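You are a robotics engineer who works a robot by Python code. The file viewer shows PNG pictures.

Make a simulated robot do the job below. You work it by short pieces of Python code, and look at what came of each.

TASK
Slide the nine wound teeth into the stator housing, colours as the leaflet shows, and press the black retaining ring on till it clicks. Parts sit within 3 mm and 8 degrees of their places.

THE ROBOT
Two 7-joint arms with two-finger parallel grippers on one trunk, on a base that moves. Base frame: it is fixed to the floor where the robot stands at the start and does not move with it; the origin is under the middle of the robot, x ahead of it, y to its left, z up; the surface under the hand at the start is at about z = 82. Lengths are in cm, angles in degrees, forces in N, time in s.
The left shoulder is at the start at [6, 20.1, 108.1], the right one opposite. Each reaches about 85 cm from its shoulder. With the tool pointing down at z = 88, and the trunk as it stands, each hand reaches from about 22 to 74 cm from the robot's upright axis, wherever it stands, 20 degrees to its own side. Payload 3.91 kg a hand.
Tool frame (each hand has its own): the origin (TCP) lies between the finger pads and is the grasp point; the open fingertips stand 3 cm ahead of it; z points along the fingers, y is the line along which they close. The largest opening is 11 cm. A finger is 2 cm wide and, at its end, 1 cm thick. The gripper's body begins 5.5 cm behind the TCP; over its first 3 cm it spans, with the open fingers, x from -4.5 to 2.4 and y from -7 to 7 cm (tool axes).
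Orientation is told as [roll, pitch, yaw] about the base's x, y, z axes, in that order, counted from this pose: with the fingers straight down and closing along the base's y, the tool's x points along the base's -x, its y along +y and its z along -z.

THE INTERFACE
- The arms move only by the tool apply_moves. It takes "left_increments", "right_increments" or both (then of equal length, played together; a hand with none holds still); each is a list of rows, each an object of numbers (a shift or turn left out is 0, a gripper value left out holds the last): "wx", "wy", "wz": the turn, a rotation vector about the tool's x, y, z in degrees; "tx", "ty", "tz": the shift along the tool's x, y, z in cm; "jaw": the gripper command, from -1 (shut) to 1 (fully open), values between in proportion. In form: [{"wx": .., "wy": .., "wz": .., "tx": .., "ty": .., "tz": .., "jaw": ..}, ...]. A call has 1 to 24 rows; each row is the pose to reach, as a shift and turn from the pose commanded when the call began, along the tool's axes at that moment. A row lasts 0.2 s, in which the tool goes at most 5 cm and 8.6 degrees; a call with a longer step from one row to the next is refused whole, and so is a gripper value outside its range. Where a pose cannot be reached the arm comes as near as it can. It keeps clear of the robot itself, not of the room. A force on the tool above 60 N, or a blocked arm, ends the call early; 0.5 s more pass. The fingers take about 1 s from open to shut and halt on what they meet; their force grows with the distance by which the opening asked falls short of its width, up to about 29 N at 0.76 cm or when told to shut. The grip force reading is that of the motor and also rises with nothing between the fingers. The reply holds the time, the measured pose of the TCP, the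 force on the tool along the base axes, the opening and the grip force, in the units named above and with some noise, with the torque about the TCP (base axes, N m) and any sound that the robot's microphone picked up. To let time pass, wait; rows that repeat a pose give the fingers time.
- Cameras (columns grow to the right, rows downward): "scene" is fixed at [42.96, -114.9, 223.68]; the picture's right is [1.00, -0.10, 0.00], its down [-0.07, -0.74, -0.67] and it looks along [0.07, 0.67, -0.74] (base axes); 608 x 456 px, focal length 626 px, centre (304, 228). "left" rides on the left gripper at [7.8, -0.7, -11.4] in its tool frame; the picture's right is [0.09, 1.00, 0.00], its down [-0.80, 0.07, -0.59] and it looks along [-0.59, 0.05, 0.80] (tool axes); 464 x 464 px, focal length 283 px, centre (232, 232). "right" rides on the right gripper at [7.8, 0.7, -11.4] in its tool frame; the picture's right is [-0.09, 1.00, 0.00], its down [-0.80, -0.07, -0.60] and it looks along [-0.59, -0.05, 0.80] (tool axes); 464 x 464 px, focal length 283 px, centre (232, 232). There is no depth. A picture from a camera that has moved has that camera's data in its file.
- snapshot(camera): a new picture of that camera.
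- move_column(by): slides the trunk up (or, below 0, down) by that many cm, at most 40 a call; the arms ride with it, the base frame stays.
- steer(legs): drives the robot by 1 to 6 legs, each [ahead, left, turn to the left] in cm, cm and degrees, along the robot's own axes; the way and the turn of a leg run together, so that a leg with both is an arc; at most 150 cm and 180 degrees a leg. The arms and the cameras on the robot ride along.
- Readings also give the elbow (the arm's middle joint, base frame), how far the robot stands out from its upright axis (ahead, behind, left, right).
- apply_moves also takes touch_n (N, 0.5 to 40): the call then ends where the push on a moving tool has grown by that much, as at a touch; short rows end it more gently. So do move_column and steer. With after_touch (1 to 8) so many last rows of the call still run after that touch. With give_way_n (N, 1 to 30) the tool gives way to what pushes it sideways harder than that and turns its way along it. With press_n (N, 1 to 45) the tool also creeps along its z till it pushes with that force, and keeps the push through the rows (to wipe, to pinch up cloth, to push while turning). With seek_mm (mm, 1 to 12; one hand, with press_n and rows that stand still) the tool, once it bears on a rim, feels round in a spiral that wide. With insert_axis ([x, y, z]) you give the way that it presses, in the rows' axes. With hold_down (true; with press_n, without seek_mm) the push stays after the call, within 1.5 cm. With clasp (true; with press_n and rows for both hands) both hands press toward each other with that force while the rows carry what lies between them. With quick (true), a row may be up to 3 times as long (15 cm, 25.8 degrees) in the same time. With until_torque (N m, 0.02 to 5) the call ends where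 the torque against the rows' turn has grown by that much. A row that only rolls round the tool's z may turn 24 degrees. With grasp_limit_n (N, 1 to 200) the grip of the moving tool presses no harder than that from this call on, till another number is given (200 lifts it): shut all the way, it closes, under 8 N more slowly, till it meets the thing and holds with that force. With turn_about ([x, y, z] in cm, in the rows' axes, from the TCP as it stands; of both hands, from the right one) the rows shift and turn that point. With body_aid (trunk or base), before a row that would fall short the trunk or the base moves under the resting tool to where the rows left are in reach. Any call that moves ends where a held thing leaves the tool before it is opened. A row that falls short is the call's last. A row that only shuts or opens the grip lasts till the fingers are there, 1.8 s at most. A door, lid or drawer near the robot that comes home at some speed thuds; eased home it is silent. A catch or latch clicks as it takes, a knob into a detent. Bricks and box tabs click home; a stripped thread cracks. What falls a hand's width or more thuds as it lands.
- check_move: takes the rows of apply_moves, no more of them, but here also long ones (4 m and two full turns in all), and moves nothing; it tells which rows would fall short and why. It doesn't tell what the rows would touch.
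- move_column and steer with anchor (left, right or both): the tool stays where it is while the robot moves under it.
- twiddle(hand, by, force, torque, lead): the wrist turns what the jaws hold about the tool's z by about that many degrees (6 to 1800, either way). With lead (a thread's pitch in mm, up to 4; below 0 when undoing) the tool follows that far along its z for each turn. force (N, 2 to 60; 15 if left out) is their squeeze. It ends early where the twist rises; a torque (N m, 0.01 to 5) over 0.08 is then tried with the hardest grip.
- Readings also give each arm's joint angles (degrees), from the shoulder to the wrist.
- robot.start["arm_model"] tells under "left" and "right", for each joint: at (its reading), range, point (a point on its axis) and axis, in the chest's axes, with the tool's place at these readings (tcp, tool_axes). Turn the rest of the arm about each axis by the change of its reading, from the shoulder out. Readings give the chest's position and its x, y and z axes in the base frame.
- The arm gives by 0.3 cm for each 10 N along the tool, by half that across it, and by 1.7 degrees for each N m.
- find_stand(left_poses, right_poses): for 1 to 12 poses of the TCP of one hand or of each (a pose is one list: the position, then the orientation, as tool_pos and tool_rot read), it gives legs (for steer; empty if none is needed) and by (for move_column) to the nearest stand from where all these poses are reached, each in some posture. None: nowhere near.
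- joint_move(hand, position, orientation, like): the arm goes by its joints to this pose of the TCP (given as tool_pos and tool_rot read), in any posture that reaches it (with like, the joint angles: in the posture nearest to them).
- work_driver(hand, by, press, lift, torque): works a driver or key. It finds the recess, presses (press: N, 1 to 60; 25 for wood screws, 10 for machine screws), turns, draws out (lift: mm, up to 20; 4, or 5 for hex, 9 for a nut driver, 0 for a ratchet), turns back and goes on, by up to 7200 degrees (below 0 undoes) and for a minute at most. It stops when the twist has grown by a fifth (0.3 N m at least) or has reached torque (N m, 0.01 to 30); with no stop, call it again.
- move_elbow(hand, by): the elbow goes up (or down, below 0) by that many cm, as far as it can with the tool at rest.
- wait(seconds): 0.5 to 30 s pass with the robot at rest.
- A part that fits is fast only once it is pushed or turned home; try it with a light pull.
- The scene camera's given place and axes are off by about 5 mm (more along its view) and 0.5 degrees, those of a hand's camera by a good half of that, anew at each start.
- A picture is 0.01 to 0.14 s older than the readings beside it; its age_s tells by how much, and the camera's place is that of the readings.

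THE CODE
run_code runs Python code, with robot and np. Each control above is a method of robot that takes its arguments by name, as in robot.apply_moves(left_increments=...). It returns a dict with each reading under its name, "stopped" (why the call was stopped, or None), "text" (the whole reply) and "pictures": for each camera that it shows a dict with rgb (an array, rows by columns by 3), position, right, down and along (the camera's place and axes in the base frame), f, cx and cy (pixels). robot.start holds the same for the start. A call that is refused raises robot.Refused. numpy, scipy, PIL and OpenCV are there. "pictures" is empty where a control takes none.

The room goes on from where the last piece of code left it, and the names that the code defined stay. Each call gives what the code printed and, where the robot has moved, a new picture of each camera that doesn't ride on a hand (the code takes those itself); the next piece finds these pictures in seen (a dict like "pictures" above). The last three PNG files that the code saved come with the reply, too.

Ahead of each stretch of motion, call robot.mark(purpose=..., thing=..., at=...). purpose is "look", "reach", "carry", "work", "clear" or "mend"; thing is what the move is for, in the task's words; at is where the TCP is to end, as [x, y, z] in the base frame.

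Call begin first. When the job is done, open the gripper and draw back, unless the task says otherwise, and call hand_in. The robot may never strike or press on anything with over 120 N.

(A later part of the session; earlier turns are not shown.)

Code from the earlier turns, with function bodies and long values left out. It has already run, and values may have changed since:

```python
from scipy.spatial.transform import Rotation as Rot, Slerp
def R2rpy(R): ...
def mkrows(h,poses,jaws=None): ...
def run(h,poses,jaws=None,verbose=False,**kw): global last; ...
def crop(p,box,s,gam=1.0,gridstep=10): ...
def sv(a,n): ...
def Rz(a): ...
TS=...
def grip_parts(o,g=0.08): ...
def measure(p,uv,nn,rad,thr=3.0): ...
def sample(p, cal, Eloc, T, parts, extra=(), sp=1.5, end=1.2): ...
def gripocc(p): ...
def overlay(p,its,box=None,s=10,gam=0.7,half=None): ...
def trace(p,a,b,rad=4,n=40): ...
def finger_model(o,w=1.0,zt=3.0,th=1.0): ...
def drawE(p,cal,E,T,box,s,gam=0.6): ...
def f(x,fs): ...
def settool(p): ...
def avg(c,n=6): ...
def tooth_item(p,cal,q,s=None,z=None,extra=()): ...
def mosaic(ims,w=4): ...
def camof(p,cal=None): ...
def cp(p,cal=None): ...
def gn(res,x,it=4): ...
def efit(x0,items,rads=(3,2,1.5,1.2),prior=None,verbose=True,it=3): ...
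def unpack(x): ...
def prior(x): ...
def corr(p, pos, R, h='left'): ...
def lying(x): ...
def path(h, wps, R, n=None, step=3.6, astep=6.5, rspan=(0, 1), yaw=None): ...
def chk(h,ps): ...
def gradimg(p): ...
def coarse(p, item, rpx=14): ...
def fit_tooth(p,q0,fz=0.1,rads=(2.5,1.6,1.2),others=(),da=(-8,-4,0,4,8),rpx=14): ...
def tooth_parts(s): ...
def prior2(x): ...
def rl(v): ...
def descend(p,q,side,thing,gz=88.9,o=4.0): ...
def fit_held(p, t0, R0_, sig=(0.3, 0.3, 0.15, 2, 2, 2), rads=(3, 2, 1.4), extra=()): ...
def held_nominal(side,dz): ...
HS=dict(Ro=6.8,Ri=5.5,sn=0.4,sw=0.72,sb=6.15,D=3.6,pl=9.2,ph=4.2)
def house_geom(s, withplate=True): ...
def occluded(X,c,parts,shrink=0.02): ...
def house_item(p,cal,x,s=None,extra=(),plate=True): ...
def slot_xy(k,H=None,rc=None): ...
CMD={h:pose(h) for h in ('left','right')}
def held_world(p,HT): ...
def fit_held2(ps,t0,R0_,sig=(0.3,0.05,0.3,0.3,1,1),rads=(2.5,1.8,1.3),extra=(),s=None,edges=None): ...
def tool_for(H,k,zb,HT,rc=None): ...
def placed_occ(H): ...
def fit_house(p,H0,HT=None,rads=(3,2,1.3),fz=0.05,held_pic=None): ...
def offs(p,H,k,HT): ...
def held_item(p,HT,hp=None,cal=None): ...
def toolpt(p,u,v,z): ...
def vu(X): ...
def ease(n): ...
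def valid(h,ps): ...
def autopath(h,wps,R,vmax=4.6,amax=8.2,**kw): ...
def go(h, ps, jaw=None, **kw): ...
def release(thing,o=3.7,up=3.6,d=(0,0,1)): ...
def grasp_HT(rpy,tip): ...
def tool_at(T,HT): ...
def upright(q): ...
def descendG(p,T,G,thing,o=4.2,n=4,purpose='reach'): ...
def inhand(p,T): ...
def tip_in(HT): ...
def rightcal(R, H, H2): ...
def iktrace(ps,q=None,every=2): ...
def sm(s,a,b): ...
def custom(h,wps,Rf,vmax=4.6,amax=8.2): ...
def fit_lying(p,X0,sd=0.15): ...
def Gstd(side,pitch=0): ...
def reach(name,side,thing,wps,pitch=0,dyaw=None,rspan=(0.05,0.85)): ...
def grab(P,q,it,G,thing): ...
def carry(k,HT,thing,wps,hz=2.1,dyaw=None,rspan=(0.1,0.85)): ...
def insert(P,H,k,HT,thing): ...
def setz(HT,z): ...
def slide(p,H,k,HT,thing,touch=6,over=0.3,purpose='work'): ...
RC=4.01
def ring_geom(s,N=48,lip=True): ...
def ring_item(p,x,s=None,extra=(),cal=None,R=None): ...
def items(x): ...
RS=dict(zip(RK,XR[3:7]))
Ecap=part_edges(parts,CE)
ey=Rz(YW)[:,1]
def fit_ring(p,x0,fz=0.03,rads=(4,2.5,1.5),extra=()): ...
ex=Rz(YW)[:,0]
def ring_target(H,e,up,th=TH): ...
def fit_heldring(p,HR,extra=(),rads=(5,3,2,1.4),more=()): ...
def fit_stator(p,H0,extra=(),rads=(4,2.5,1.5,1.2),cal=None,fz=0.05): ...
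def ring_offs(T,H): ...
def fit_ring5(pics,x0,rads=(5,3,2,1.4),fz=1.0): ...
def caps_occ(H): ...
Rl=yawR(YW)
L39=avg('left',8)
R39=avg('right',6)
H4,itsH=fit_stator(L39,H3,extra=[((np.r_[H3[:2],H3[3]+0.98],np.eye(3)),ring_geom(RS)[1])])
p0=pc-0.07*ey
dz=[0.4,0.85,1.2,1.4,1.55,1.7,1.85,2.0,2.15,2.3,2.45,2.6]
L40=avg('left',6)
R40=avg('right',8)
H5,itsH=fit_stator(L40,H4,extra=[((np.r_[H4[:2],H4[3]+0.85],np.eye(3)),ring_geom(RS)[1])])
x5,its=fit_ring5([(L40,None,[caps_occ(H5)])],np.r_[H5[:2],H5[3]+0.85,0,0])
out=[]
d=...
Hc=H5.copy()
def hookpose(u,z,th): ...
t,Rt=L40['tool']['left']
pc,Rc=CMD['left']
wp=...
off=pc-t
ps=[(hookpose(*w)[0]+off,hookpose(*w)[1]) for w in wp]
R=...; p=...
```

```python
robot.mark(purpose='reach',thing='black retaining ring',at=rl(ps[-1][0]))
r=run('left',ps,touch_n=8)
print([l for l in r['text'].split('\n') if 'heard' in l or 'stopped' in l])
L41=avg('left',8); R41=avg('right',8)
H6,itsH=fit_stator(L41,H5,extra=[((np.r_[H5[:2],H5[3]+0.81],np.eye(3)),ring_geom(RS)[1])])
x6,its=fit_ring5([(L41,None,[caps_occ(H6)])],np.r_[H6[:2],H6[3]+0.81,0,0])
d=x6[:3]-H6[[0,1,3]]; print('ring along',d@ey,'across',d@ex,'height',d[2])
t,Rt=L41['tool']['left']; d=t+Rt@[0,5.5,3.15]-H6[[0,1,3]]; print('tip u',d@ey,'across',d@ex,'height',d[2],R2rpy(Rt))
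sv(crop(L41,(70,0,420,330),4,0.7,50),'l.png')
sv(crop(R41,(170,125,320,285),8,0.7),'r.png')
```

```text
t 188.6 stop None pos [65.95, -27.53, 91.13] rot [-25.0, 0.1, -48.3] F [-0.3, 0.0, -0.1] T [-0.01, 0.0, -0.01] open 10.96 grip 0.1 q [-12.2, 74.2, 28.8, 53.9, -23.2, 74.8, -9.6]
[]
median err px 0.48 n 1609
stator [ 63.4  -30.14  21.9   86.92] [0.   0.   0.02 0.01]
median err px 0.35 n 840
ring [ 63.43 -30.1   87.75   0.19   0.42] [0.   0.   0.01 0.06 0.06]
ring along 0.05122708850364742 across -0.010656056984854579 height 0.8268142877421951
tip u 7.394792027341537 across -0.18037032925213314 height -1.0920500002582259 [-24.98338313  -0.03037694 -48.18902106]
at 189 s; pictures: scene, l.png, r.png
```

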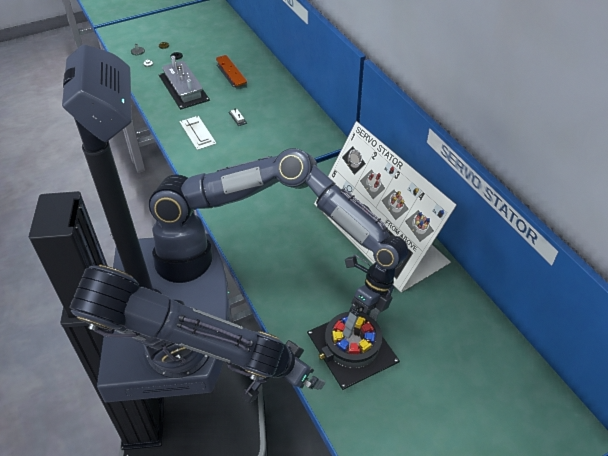

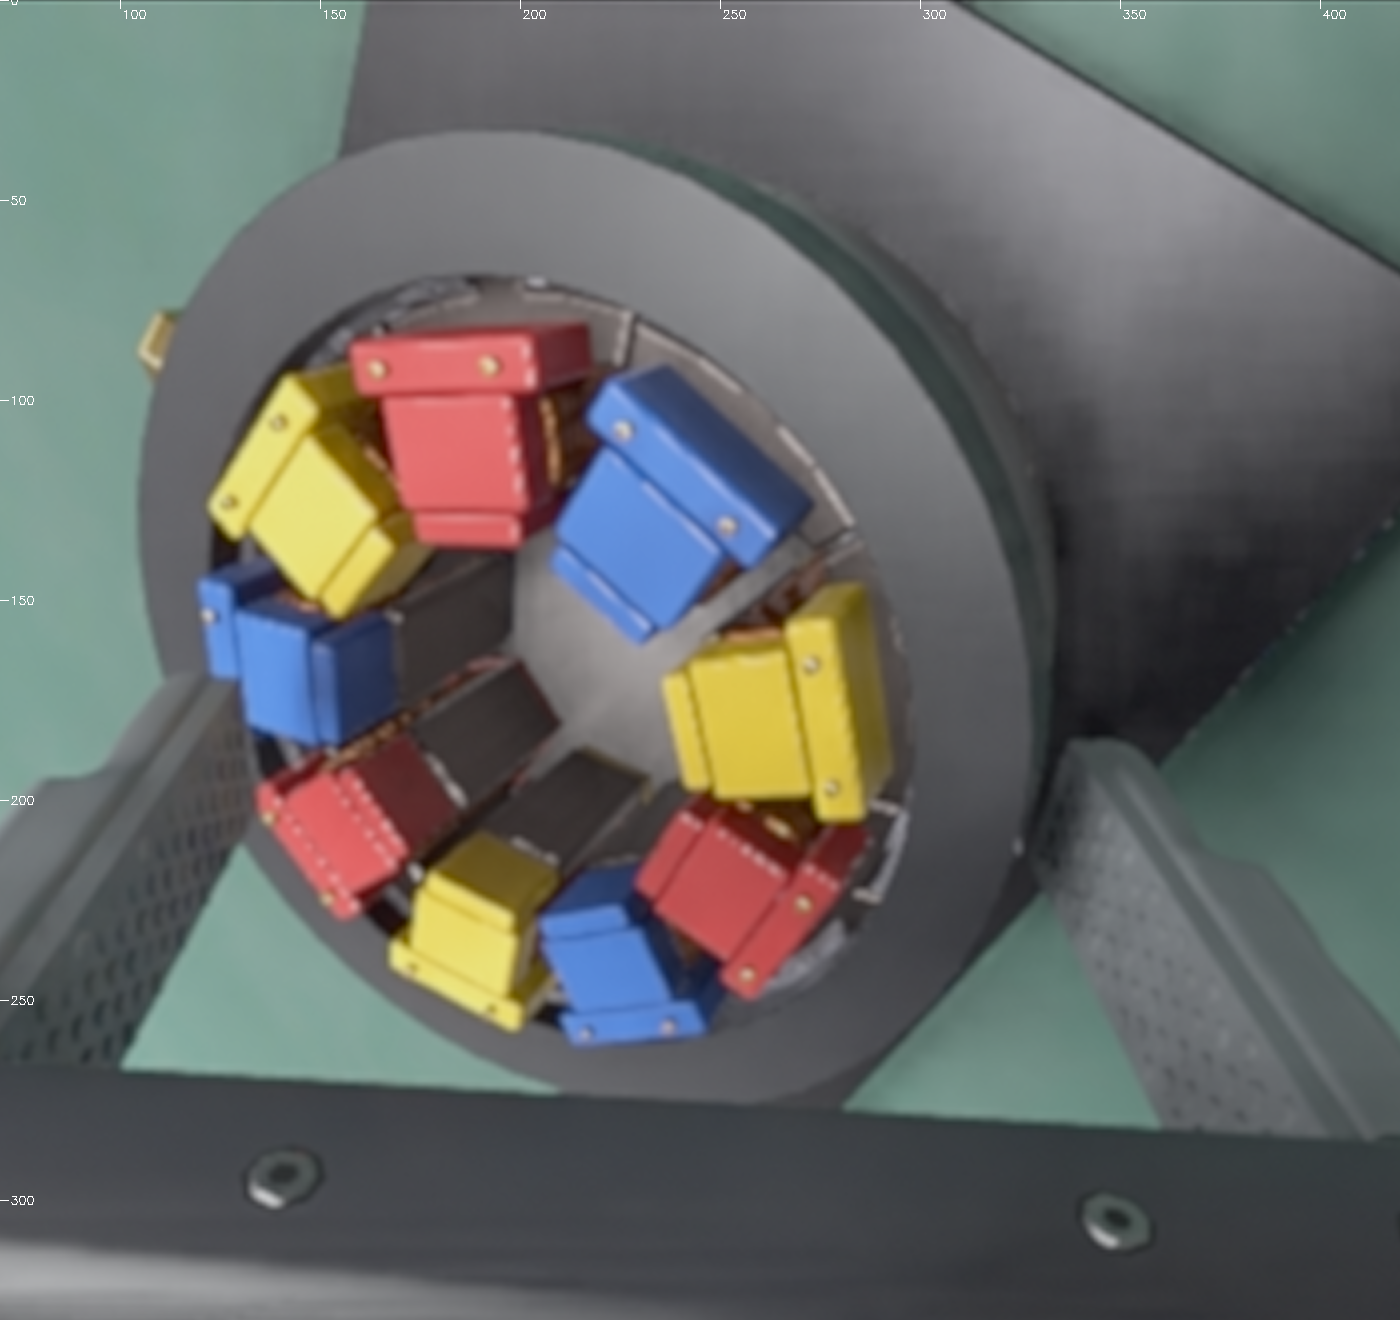

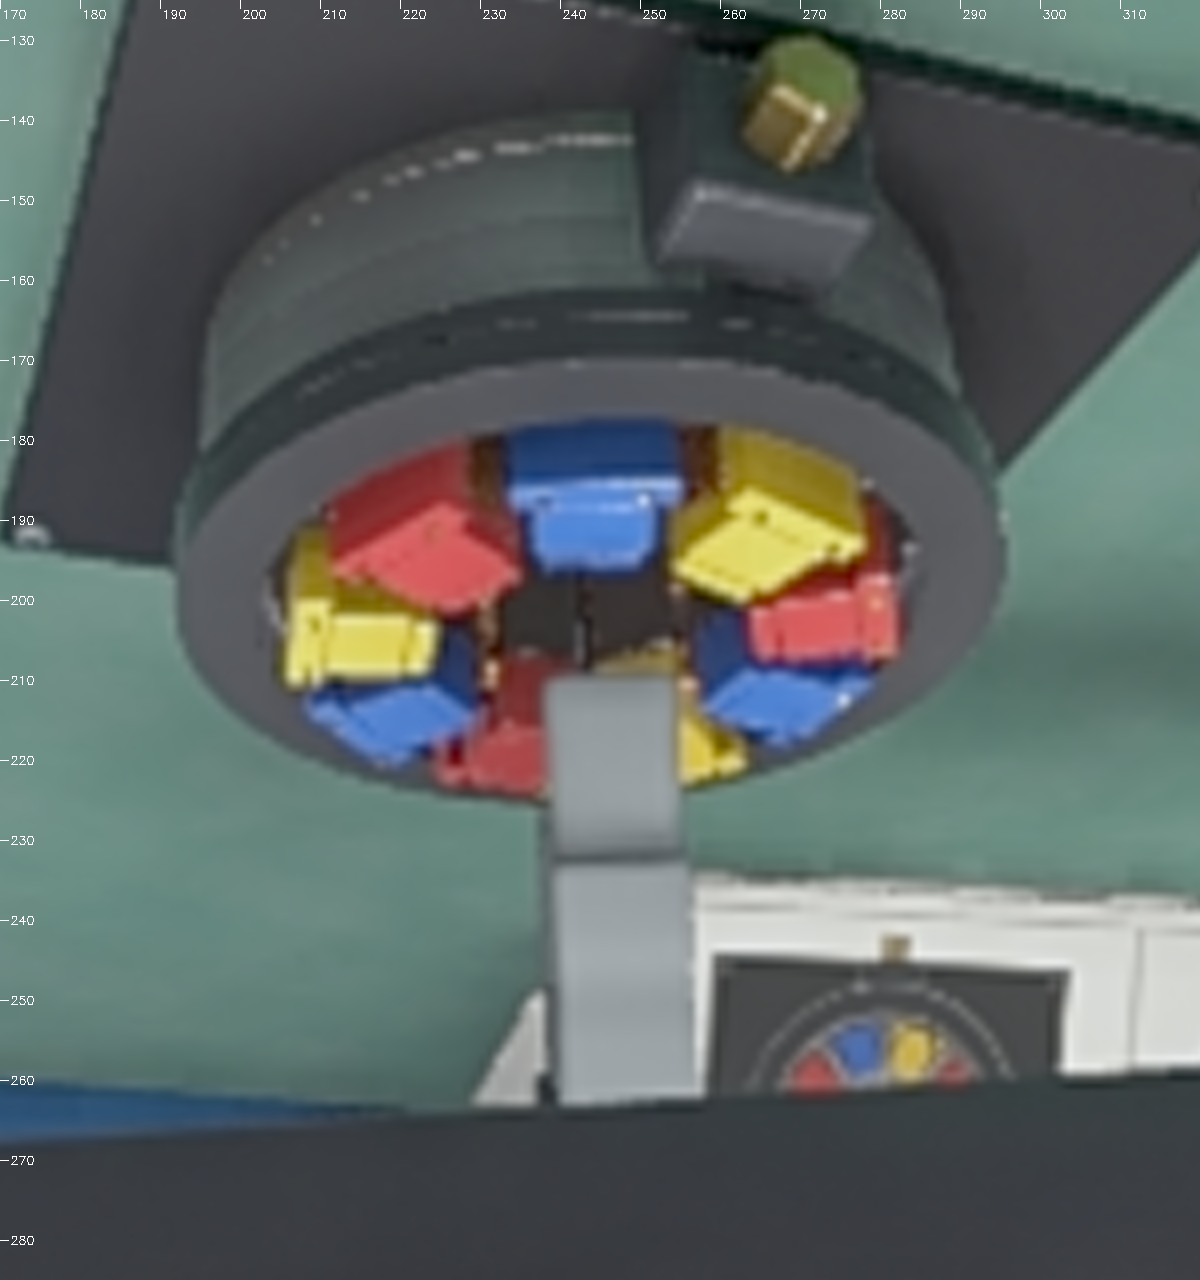

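```python
pc,Rc=CMD['left']
p1=pc-0.36*ey
rows=[(pc-0.2*ey,Rc),(p1+[0,0,0.03],Rc)]+[(p1+[0,0,z],Rc) for z in np.arange(0.11,0.85,0.08)]
robot.mark(purpose='work',thing='black retaining ring',at=rl(p1+[0,0,0.35]))
r=run('left',rows,verbose=True,touch_n=4)
L42=avg('left',8); R42=avg('right',8)
H7,itsH=fit_stator(L42,H6,extra=[((np.r_[H6[:2],H6[3]+0.81],np.eye(3)),ring_geom(RS)[1])])
x7,its=fit_ring5([(L42,None,[caps_occ(H7)])],np.r_[H7[:2],H7[3]+0.81,0,0])
d=x7[:3]-H7[[0,1,3]]; print('ring along',d@ey,'across',d@ex,'height',d[2])
t,Rt=L42['tool']['left']; d=t+Rt@[0,5.5,3.15]-H7[[0,1,3]]; print('tip u',d@ey,'across',d@ex,'height',d[2],R2rpy(Rt))
sv(crop(L42,(70,0,420,330),4,0.7,50),'l.png')
sv(np.hstack([crop(P,(180,130,310,235),7,0.7) for P in (R41,R42)]),'r.png')
```

```text
time: 190.2
left_tool_pos: [65.76, -27.72, 91.29]
left_tool_rot: [-25.0, 0.0, -48.3]
left_wrist_force: [1.3, 0.9, 0.3]
left_wrist_torque: [-0.01, 0.01, 0.0]
left_opening: 10.99
left_grip_force: 0.2
left_joint angles: [-12.5, 73.9, 28.8, 54.3, -23.1, 74.5, -9.3]
left_elbow: [51.5, -0.55, 119.47]
right_tool_pos: [47.36, -46.16, 102.64]
right_tool_rot: [0.1, -28.3, 45.1]
right_wrist_force: [-0.2, 0.2, -0.1]
right_wrist_torque: [-0.03, -0.01, 0.0]
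right_opening: 11.01
right_grip_force: 0.1
right_joint angles: [-20.0, -8.6, -43.0, 127.6, 3.7, 41.1, -74.7]
right_elbow: [15.06, -50.2, 138.8]
left joints allow a turn about the tool's z of: [170.0, -200.0]
trunk travel left (down, up): [-52.6, 6.4]
robot x, y, heading: [13.53, -16.88, -0.0]
stands out: [64.5, 28.7, 28.7, 42.1]
chest position: [14.24, -17.1, 108.07]
chest axes: [[1.0, -0.0001, -0.0019], [0.0001, 1.0, 0.0009], [0.0019, -0.0009, 1.0]]
stopped in row 5 (left hand): the force on the tool changed by as much as was asked; the commanded pose now lies on the row's line, as far along as the tool got
median err px 0.47 n 1491
stator [ 63.29 -30.06  21.89  86.95] [0.   0.   0.02 0.01]
median err px 0.37 n 866
ring [ 63.31 -30.02  87.77   0.3    0.29] [0.   0.   0.01 0.06 0.06]
ring along 0.03873361499073875 across -0.021498323269886876 height 0.8219331413327069
tip u 7.081895621479119 across -0.1533203254912032 height -0.9813326689734652 [-24.82948255  -0.08157547 -48.21670713]
at 190 s; pictures: scene, l.png, r.png
```

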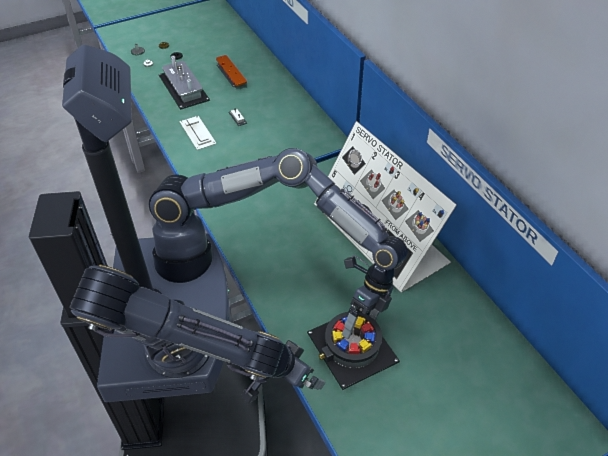

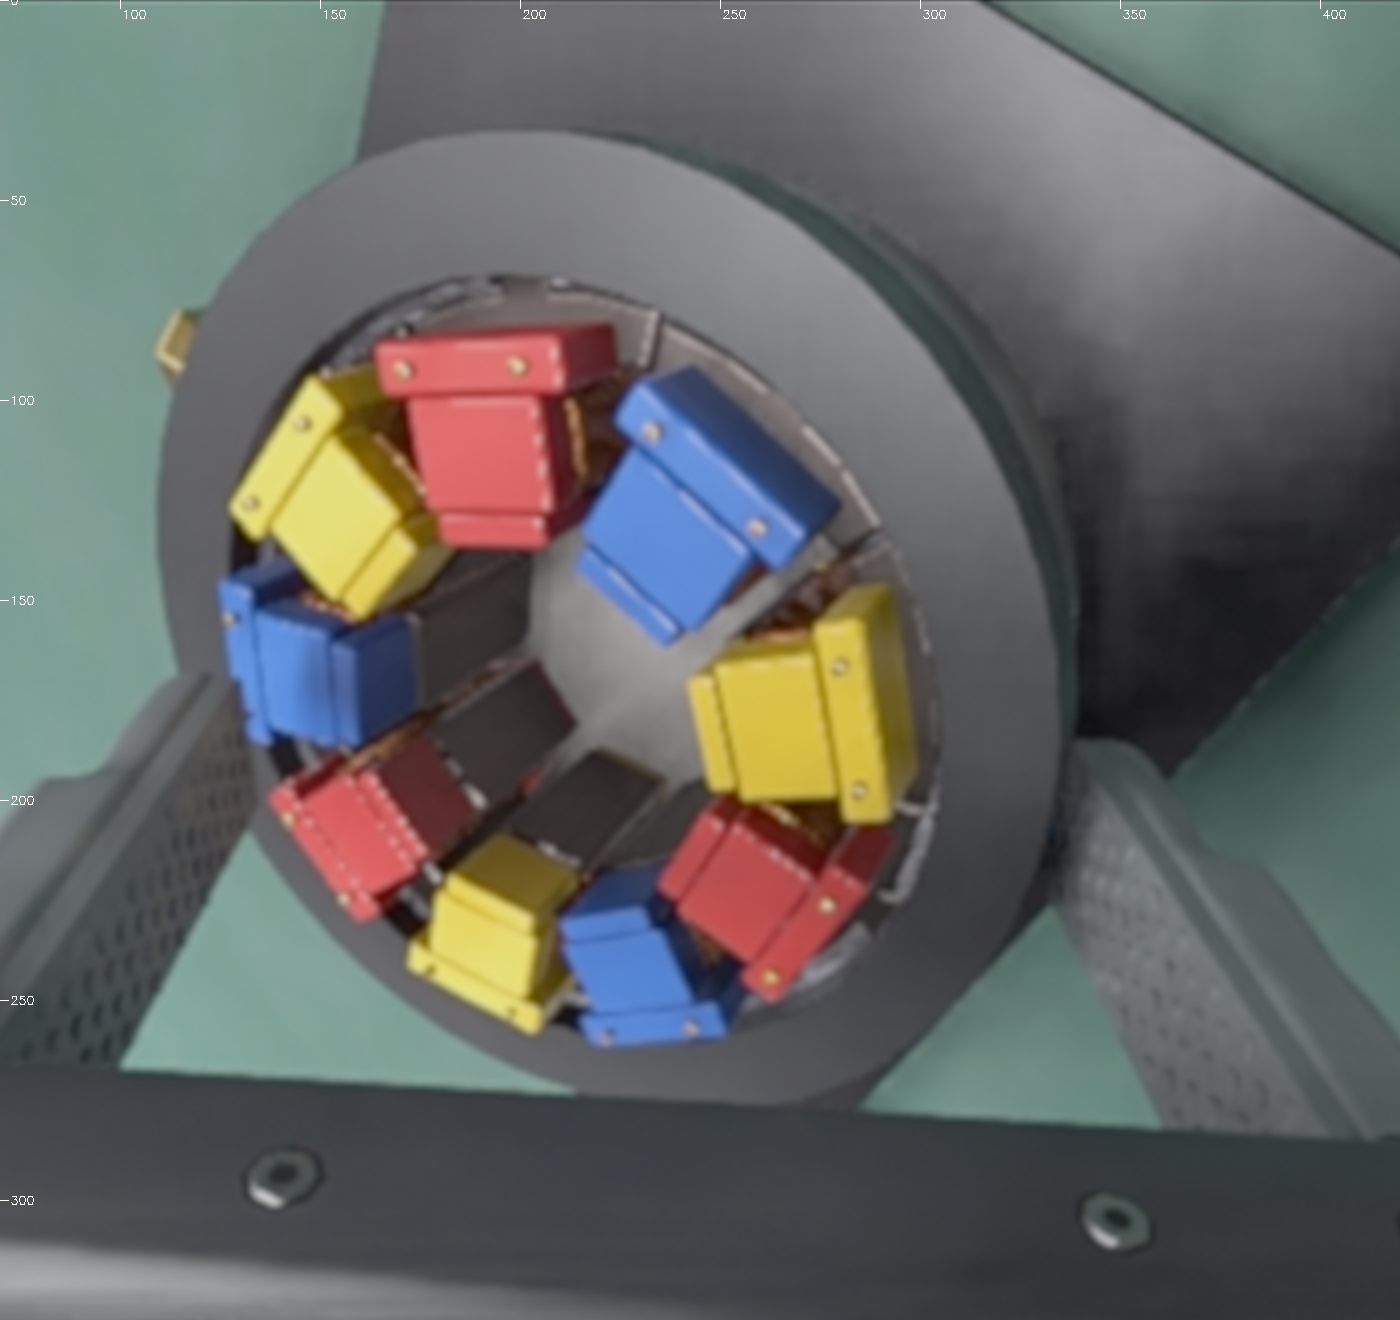

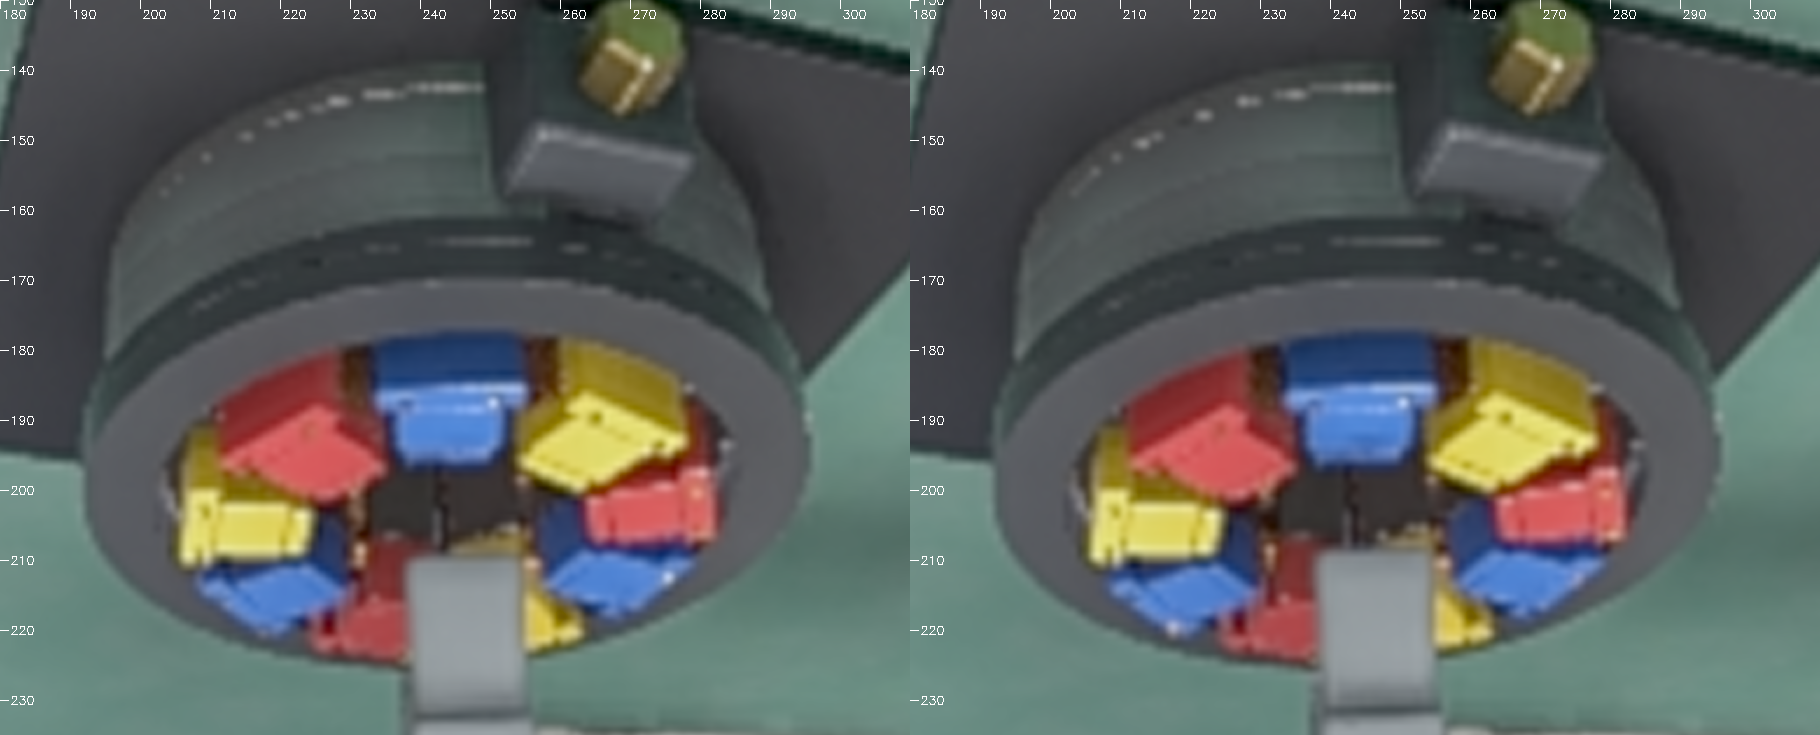

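```python
pc,Rc=CMD['left']
robot.mark(purpose='work',thing='black retaining ring',at=rl(pc+[0,0,0.2]))
r=run('left',[(pc+[0,0,z],Rc) for z in (0.1,0.2,0.2,0.2)],verbose=True)
L43=avg('left',8); R43=avg('right',8)
H8,itsH=fit_stator(L43,H7,extra=[((np.r_[H7[:2],H7[3]+0.81],np.eye(3)),ring_geom(RS)[1])])
x8,its=fit_ring5([(L43,None,[caps_occ(H8)])],np.r_[H8[:2],H8[3]+0.81,0,0])
d=x8[:3]-H8[[0,1,3]]; print('ring along',d@ey,'across',d@ex,'height',d[2])
t,Rt=L43['tool']['left']; d=t+Rt@[0,5.5,3.15]-H8[[0,1,3]]; print('tip u',d@ey,'across',d@ex,'height',d[2],R2rpy(Rt))
sv(np.hstack([crop(P,(180,130,310,235),7,0.7) for P in (R41,R43)]),'r.png')
```

```text
time: 191.0
left_tool_pos: [65.74, -27.73, 91.29]
left_tool_rot: [-24.9, 0.0, -48.3]
left_wrist_force: [2.3, 0.8, -2.9]
left_mean force: [2.7, 0.33, -3.54]
left_wrist_torque: [-0.03, -0.01, -0.07]
left_opening: 10.99
left_grip_force: 1.2
left_joint angles: [-12.5, 73.8, 28.8, 54.5, -23.1, 74.4, -9.2]
left_elbow: [51.7, -0.52, 119.49]
right_tool_pos: [47.38, -46.16, 102.63]
right_tool_rot: [0.1, -28.2, 45.1]
right_wrist_force: [-0.7, -0.1, 0.6]
right_mean force: [-0.27, 0.12, -0.39]
right_wrist_torque: [0.02, -0.04, 0.0]
right_opening: 11.01
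right_grip_force: 0.0
right_joint angles: [-20.0, -8.6, -43.0, 127.6, 3.7, 41.1, -74.6]
right_elbow: [14.99, -50.43, 139.14]
left joints allow a turn about the tool's z of: [180.0, -200.0]
trunk travel left (down, up): [-52.6, 6.4]
robot x, y, heading: [13.53, -16.88, -0.0]
stands out: [64.4, 28.7, 28.7, 42.1]
chest position: [14.13, -17.12, 108.21]
chest axes: [[1.0, 0.0, -0.0022], [0.0, 1.0, 0.0009], [0.0022, -0.0009, 1.0]]
median err px 0.47 n 1592
stator [ 63.29 -30.07  21.9   86.95] [0.   0.   0.02 0.  ]
median err px 0.36 n 848
ring [ 63.31 -30.03  87.78   0.24   0.36] [0.   0.   0.01 0.06 0.06]
ring along 0.04542317370502672 across -0.018311301284645677 height 0.8297827450874706
tip u 7.064572111157683 across -0.1535692838142842 height -0.9680363113390058 [-24.76537648  -0.09283371 -48.22927039]
at 191 s; pictures: scene, r.png
```

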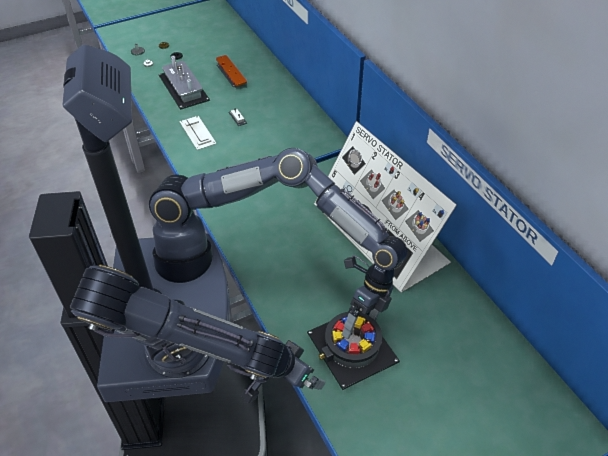

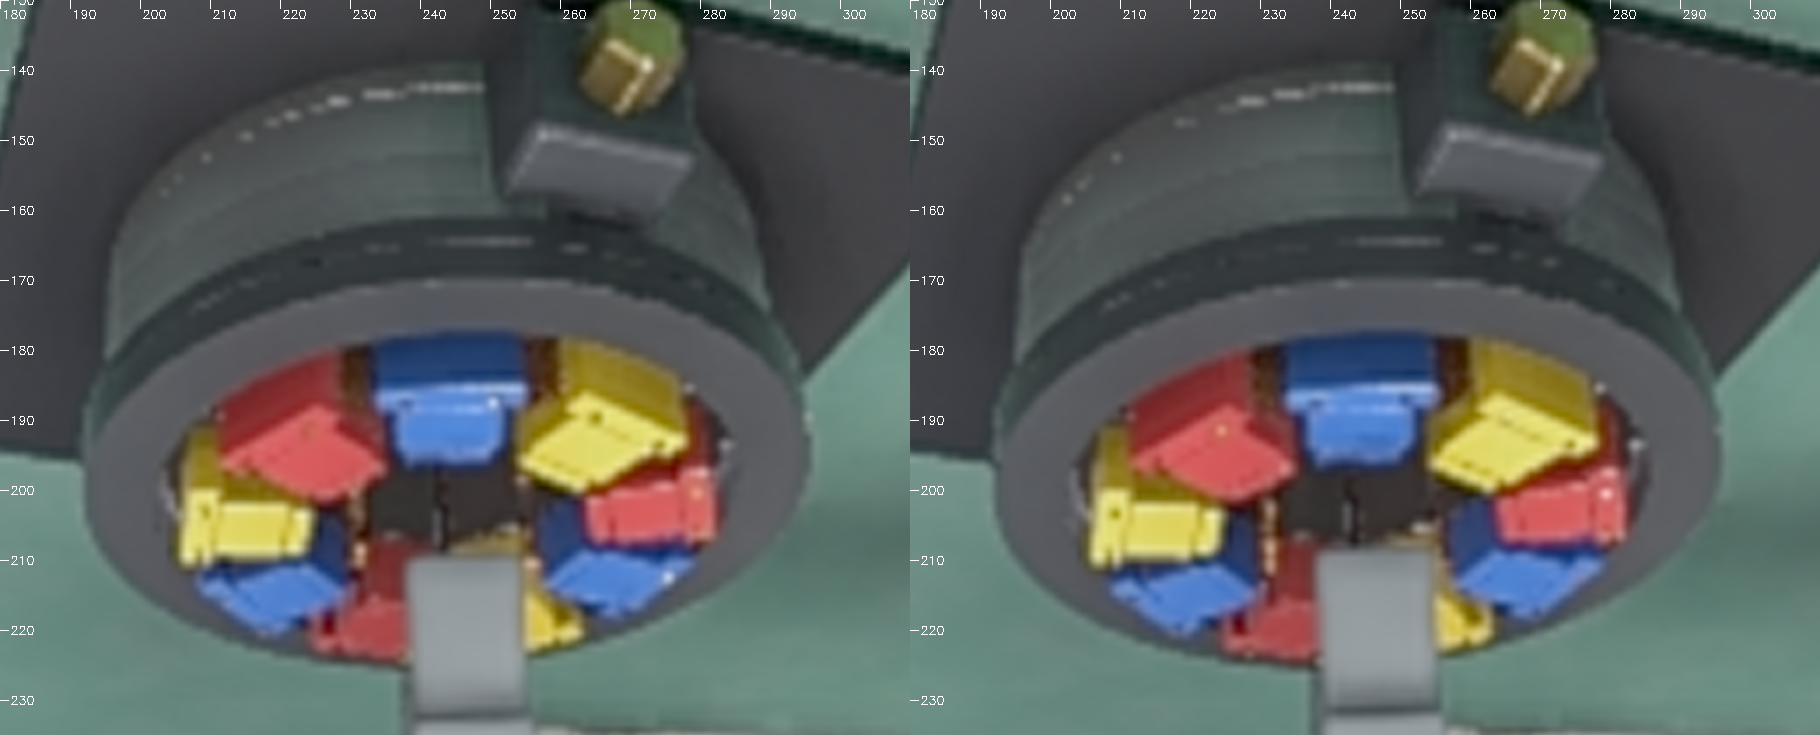

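```python
pc,Rc=CMD['left']
def tilt(th): return Rot.from_rotvec(-np.radians(th)*ex).as_matrix()@Rl
W=[(0.25,-0.2,25),(0.7,0.0,25),(1.05,1.0,24.5),(1.15,2.8,22.5),(1.0,5.3,18),(0.6,8.0,12.5),(0.2,10.6,7),(-0.1,12.4,2.5),(-0.2,13.2,0)]
ps=[(pc+u*ey+[0,0,z],tilt(th)) for u,z,th in W]
for p,R in ps:
    q=[p+R@np.array([0,y,3.15]) for y in(-5.5,5.5)]
    print(p.round(2),[(round(float((a-H8[[0,1,3]])@ey),2),round(float(a[2]),2)) for a in q])
robot.mark(purpose='clear',thing='black retaining ring',at=rl(ps[-1][0]))
r=run('left',ps,[1.0]*len(ps))
print([l for l in r['text'].split('\n') if 'heard' in l or 'stopped' in l])
L44=avg('left',8); R44=avg('right',8); S44=avg('scene',6)
H9,itsH=fit_stator(L44,H8,extra=[((np.r_[H8[:2],H8[3]+0.81],np.eye(3)),ring_geom(RS)[1])])
x9,its=fit_ring5([(L44,None,[caps_occ(H9)])],np.r_[H9[:2],H9[3]+0.81,0,0])
d=x9[:3]-H9[[0,1,3]]; print('ring along',d@ey,'across',d@ex,'height',d[2])
sv(crop(L44,(0,0,464,330),3,0.7,50),'l.png')
sv(crop(R44,(150,110,340,290),7,0.7),'r.png')
sv(crop(S44,(290,110,480,400),5,0.8,50),'s.png')
```

```text
[ 65.95 -27.55  91.29] [(-2.66, 90.76), (7.31, 86.11)]
[ 66.28 -27.25  91.49] [(-2.21, 90.96), (7.76, 86.31)]
[ 66.54 -27.02  92.49] [(-1.85, 91.9), (8.15, 87.34)]
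[ 66.62 -26.95  94.29] [(-1.73, 93.48), (8.43, 89.28)]
[ 66.5  -27.05  96.79] [(-1.8, 95.49), (8.66, 92.09)]
[ 66.21 -27.32  99.49] [(-2.04, 97.61), (8.69, 95.22)]
[ 65.91 -27.59 102.09] [(-2.24, 99.63), (8.68, 98.29)]
[ 65.69 -27.79 103.89] [(-2.33, 100.98), (8.66, 100.5)]
[ 65.61 -27.85 104.69] [(-2.29, 101.54), (8.71, 101.54)]
t 193.4 stop None pos [65.5, -28.0, 104.47] rot [0.3, -0.2, -47.8] F [-0.3, 0.8, 1.2] T [-0.03, 0.01, 0.01] open 10.97 grip 0.1 q [-28.5, 59.5, 20.5, 55.5, -33.0, 82.6, 2.6]
[]
median err px 0.36 n 1154
stator [ 63.35 -30.12  21.86  87.  ] [0.   0.   0.03 0.01]
median err px 0.46 n 717
ring [ 63.36 -30.1   87.75  -0.33  -0.31] [0.01 0.01 0.02 0.25 0.23]
ring along 0.016173951157664134 across -0.009569141124463873 height 0.7506651189332274
at 193 s; pictures: scene, l.png, r.png, s.png
```

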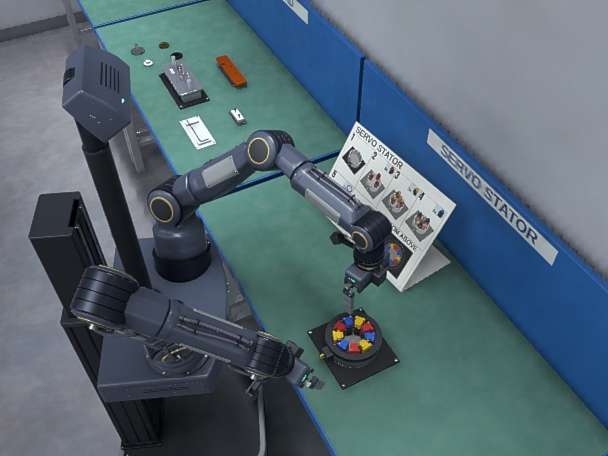

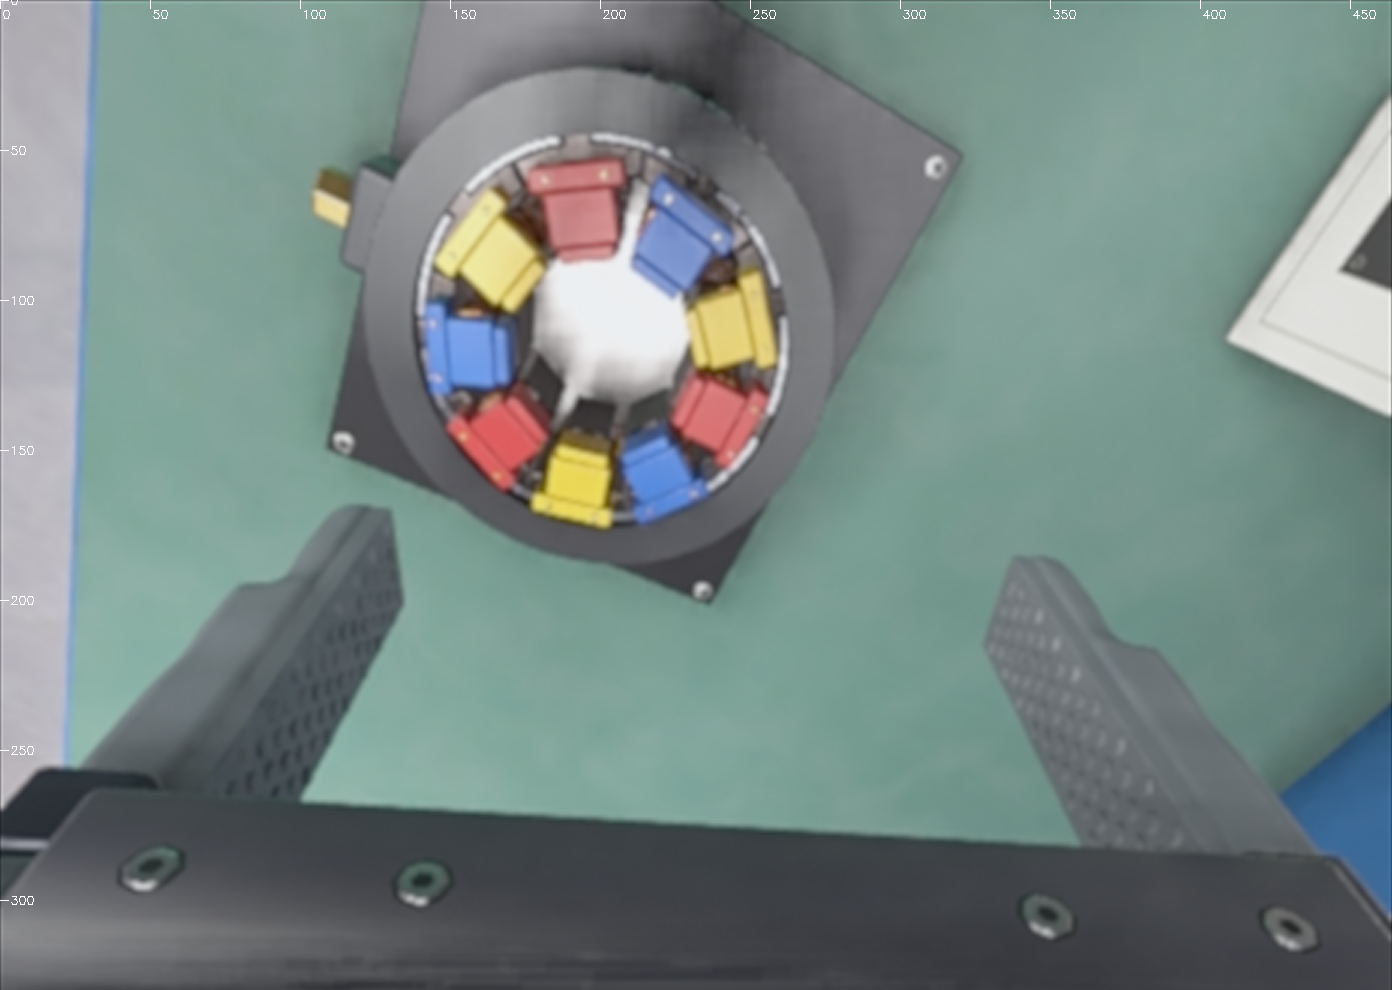

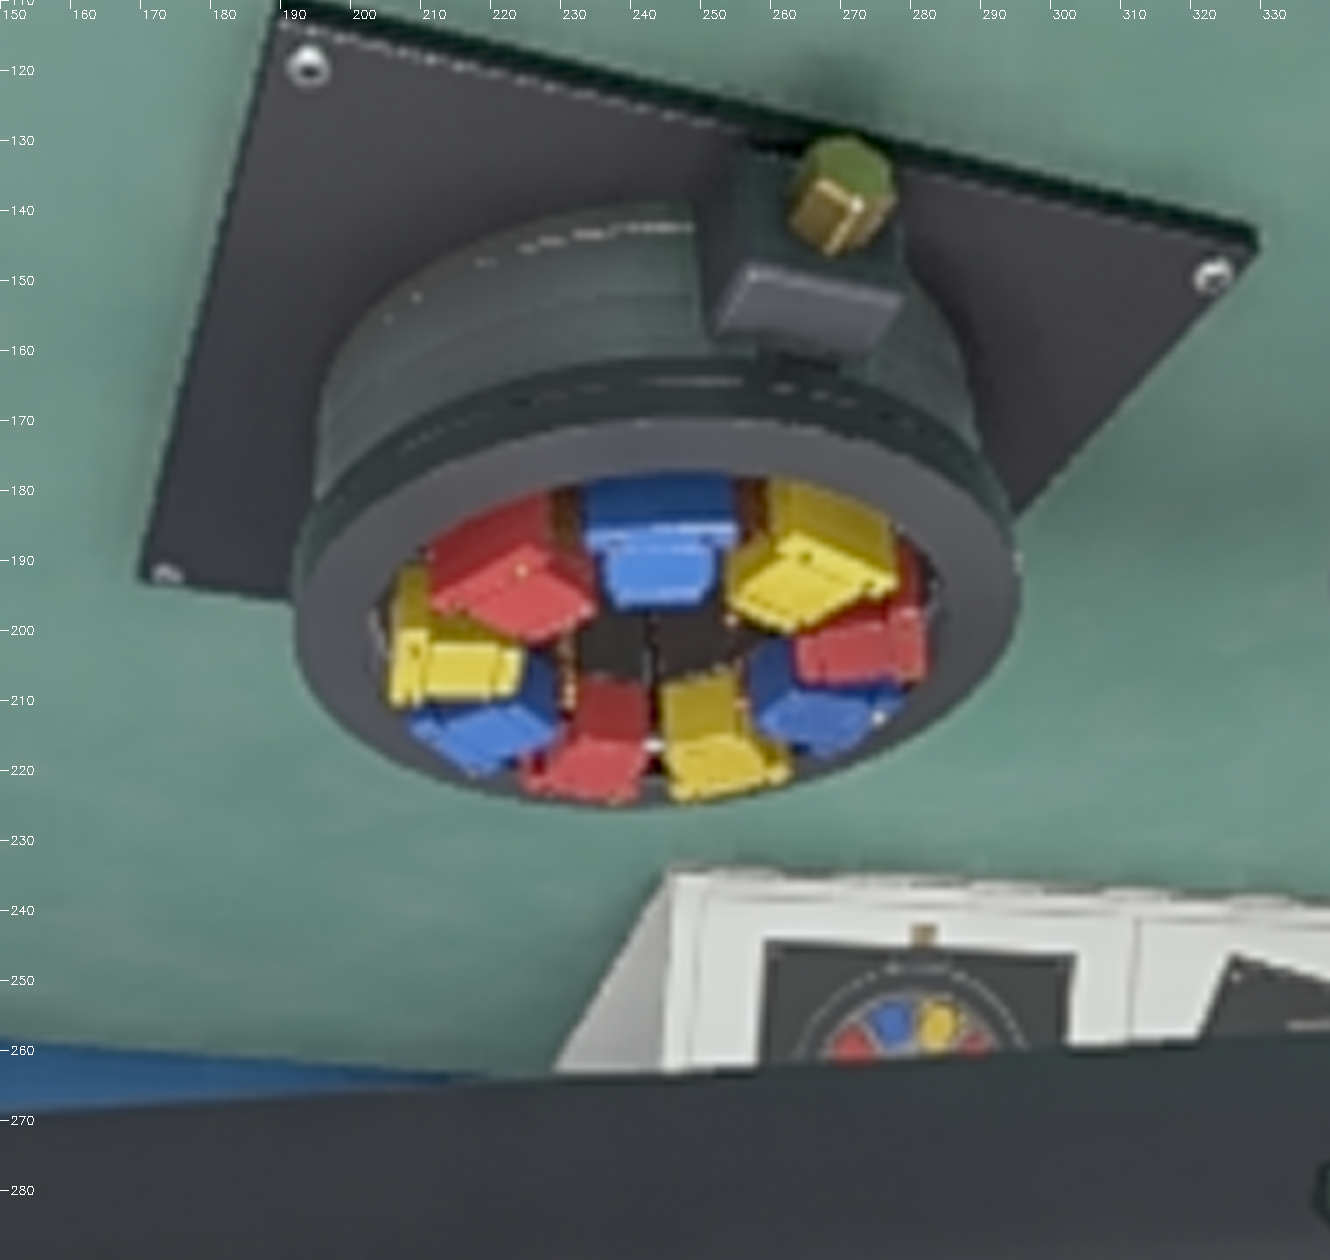

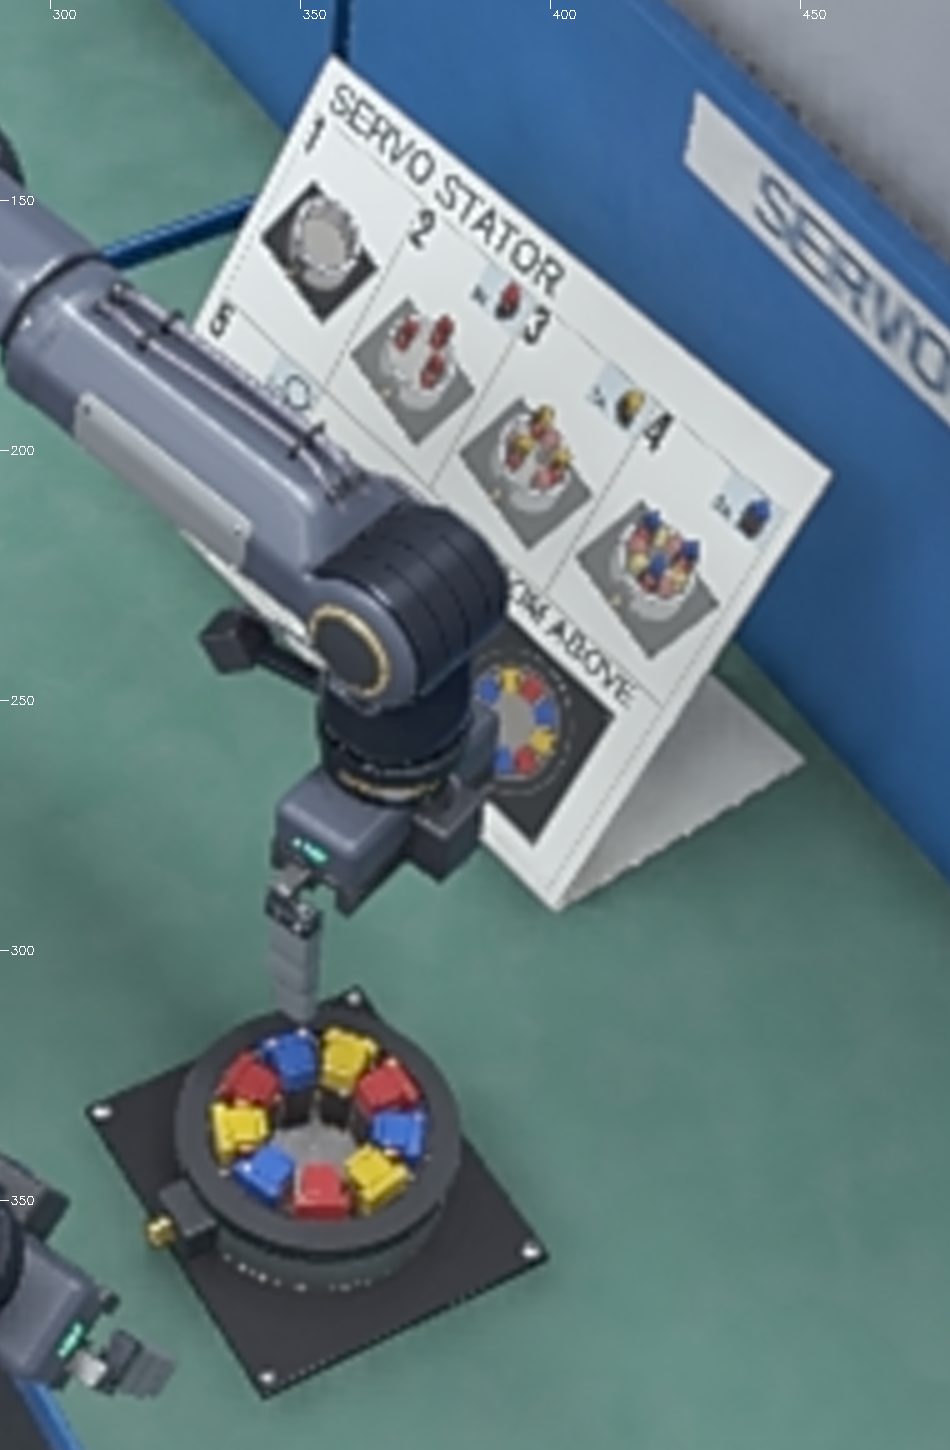

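```python
ringocc=lambda H:((np.r_[H[:2],H[3]+0.81],np.eye(3)),ring_geom(RS)[1])
views=[(L40,H5),(L43,H8),(L44,H9)]
tparts=tooth_parts(TS)[:6]
for k in range(9):
    def it(x):
        o=[]
        for P,Hh in views:
            Rw=Rz(Hh[2]+40*k); t=Hh[[0,1,3]]+np.r_[RC*Rw[:2,0],-HS['D']]+Rw@x[:3]
            To,oc=caps_occ(Hh); oc=oc[:6*k]+oc[6*k+6:]
            o.append((P,None,Ecap,(t,Rw@Rz(x[3])),tparts,[(To,oc),ringocc(Hh)]))
        return o
    x=efit(np.zeros(4),it,rads=(3,2,1.4),verbose=False,prior=lambda x:x/np.array([1,1,1,10.]))
    print(k,'radial %.2f tangential %.2f height %.2f turn %.1f'%tuple(x),'err px',efit.med.round(2))
```

```text
0 radial -0.06 tangential 0.04 height 0.03 turn -2.0 err px 0.34
1 radial 0.03 tangential -0.06 height -0.03 turn -0.2 err px 0.32
2 radial -0.06 tangential -0.02 height -0.01 turn 0.7 err px 0.34
3 radial 0.01 tangential -0.05 height 0.01 turn -0.3 err px 0.4
4 radial 0.02 tangential -0.06 height 0.04 turn 0.3 err px 0.33
5 radial -0.01 tangential 0.06 height 0.01 turn -0.3 err px 0.38
6 radial -0.06 tangential 0.02 height 0.07 turn -0.1 err px 0.4
7 radial -0.01 tangential 0.03 height 0.05 turn 0.4 err px 0.42
8 radial -0.02 tangential 0.04 height 0.04 turn 0.2 err px 0.32
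at 193 s; pictures: none, as the robot has not moved
```

Request:
hand_in()

```text
Handed in.
```

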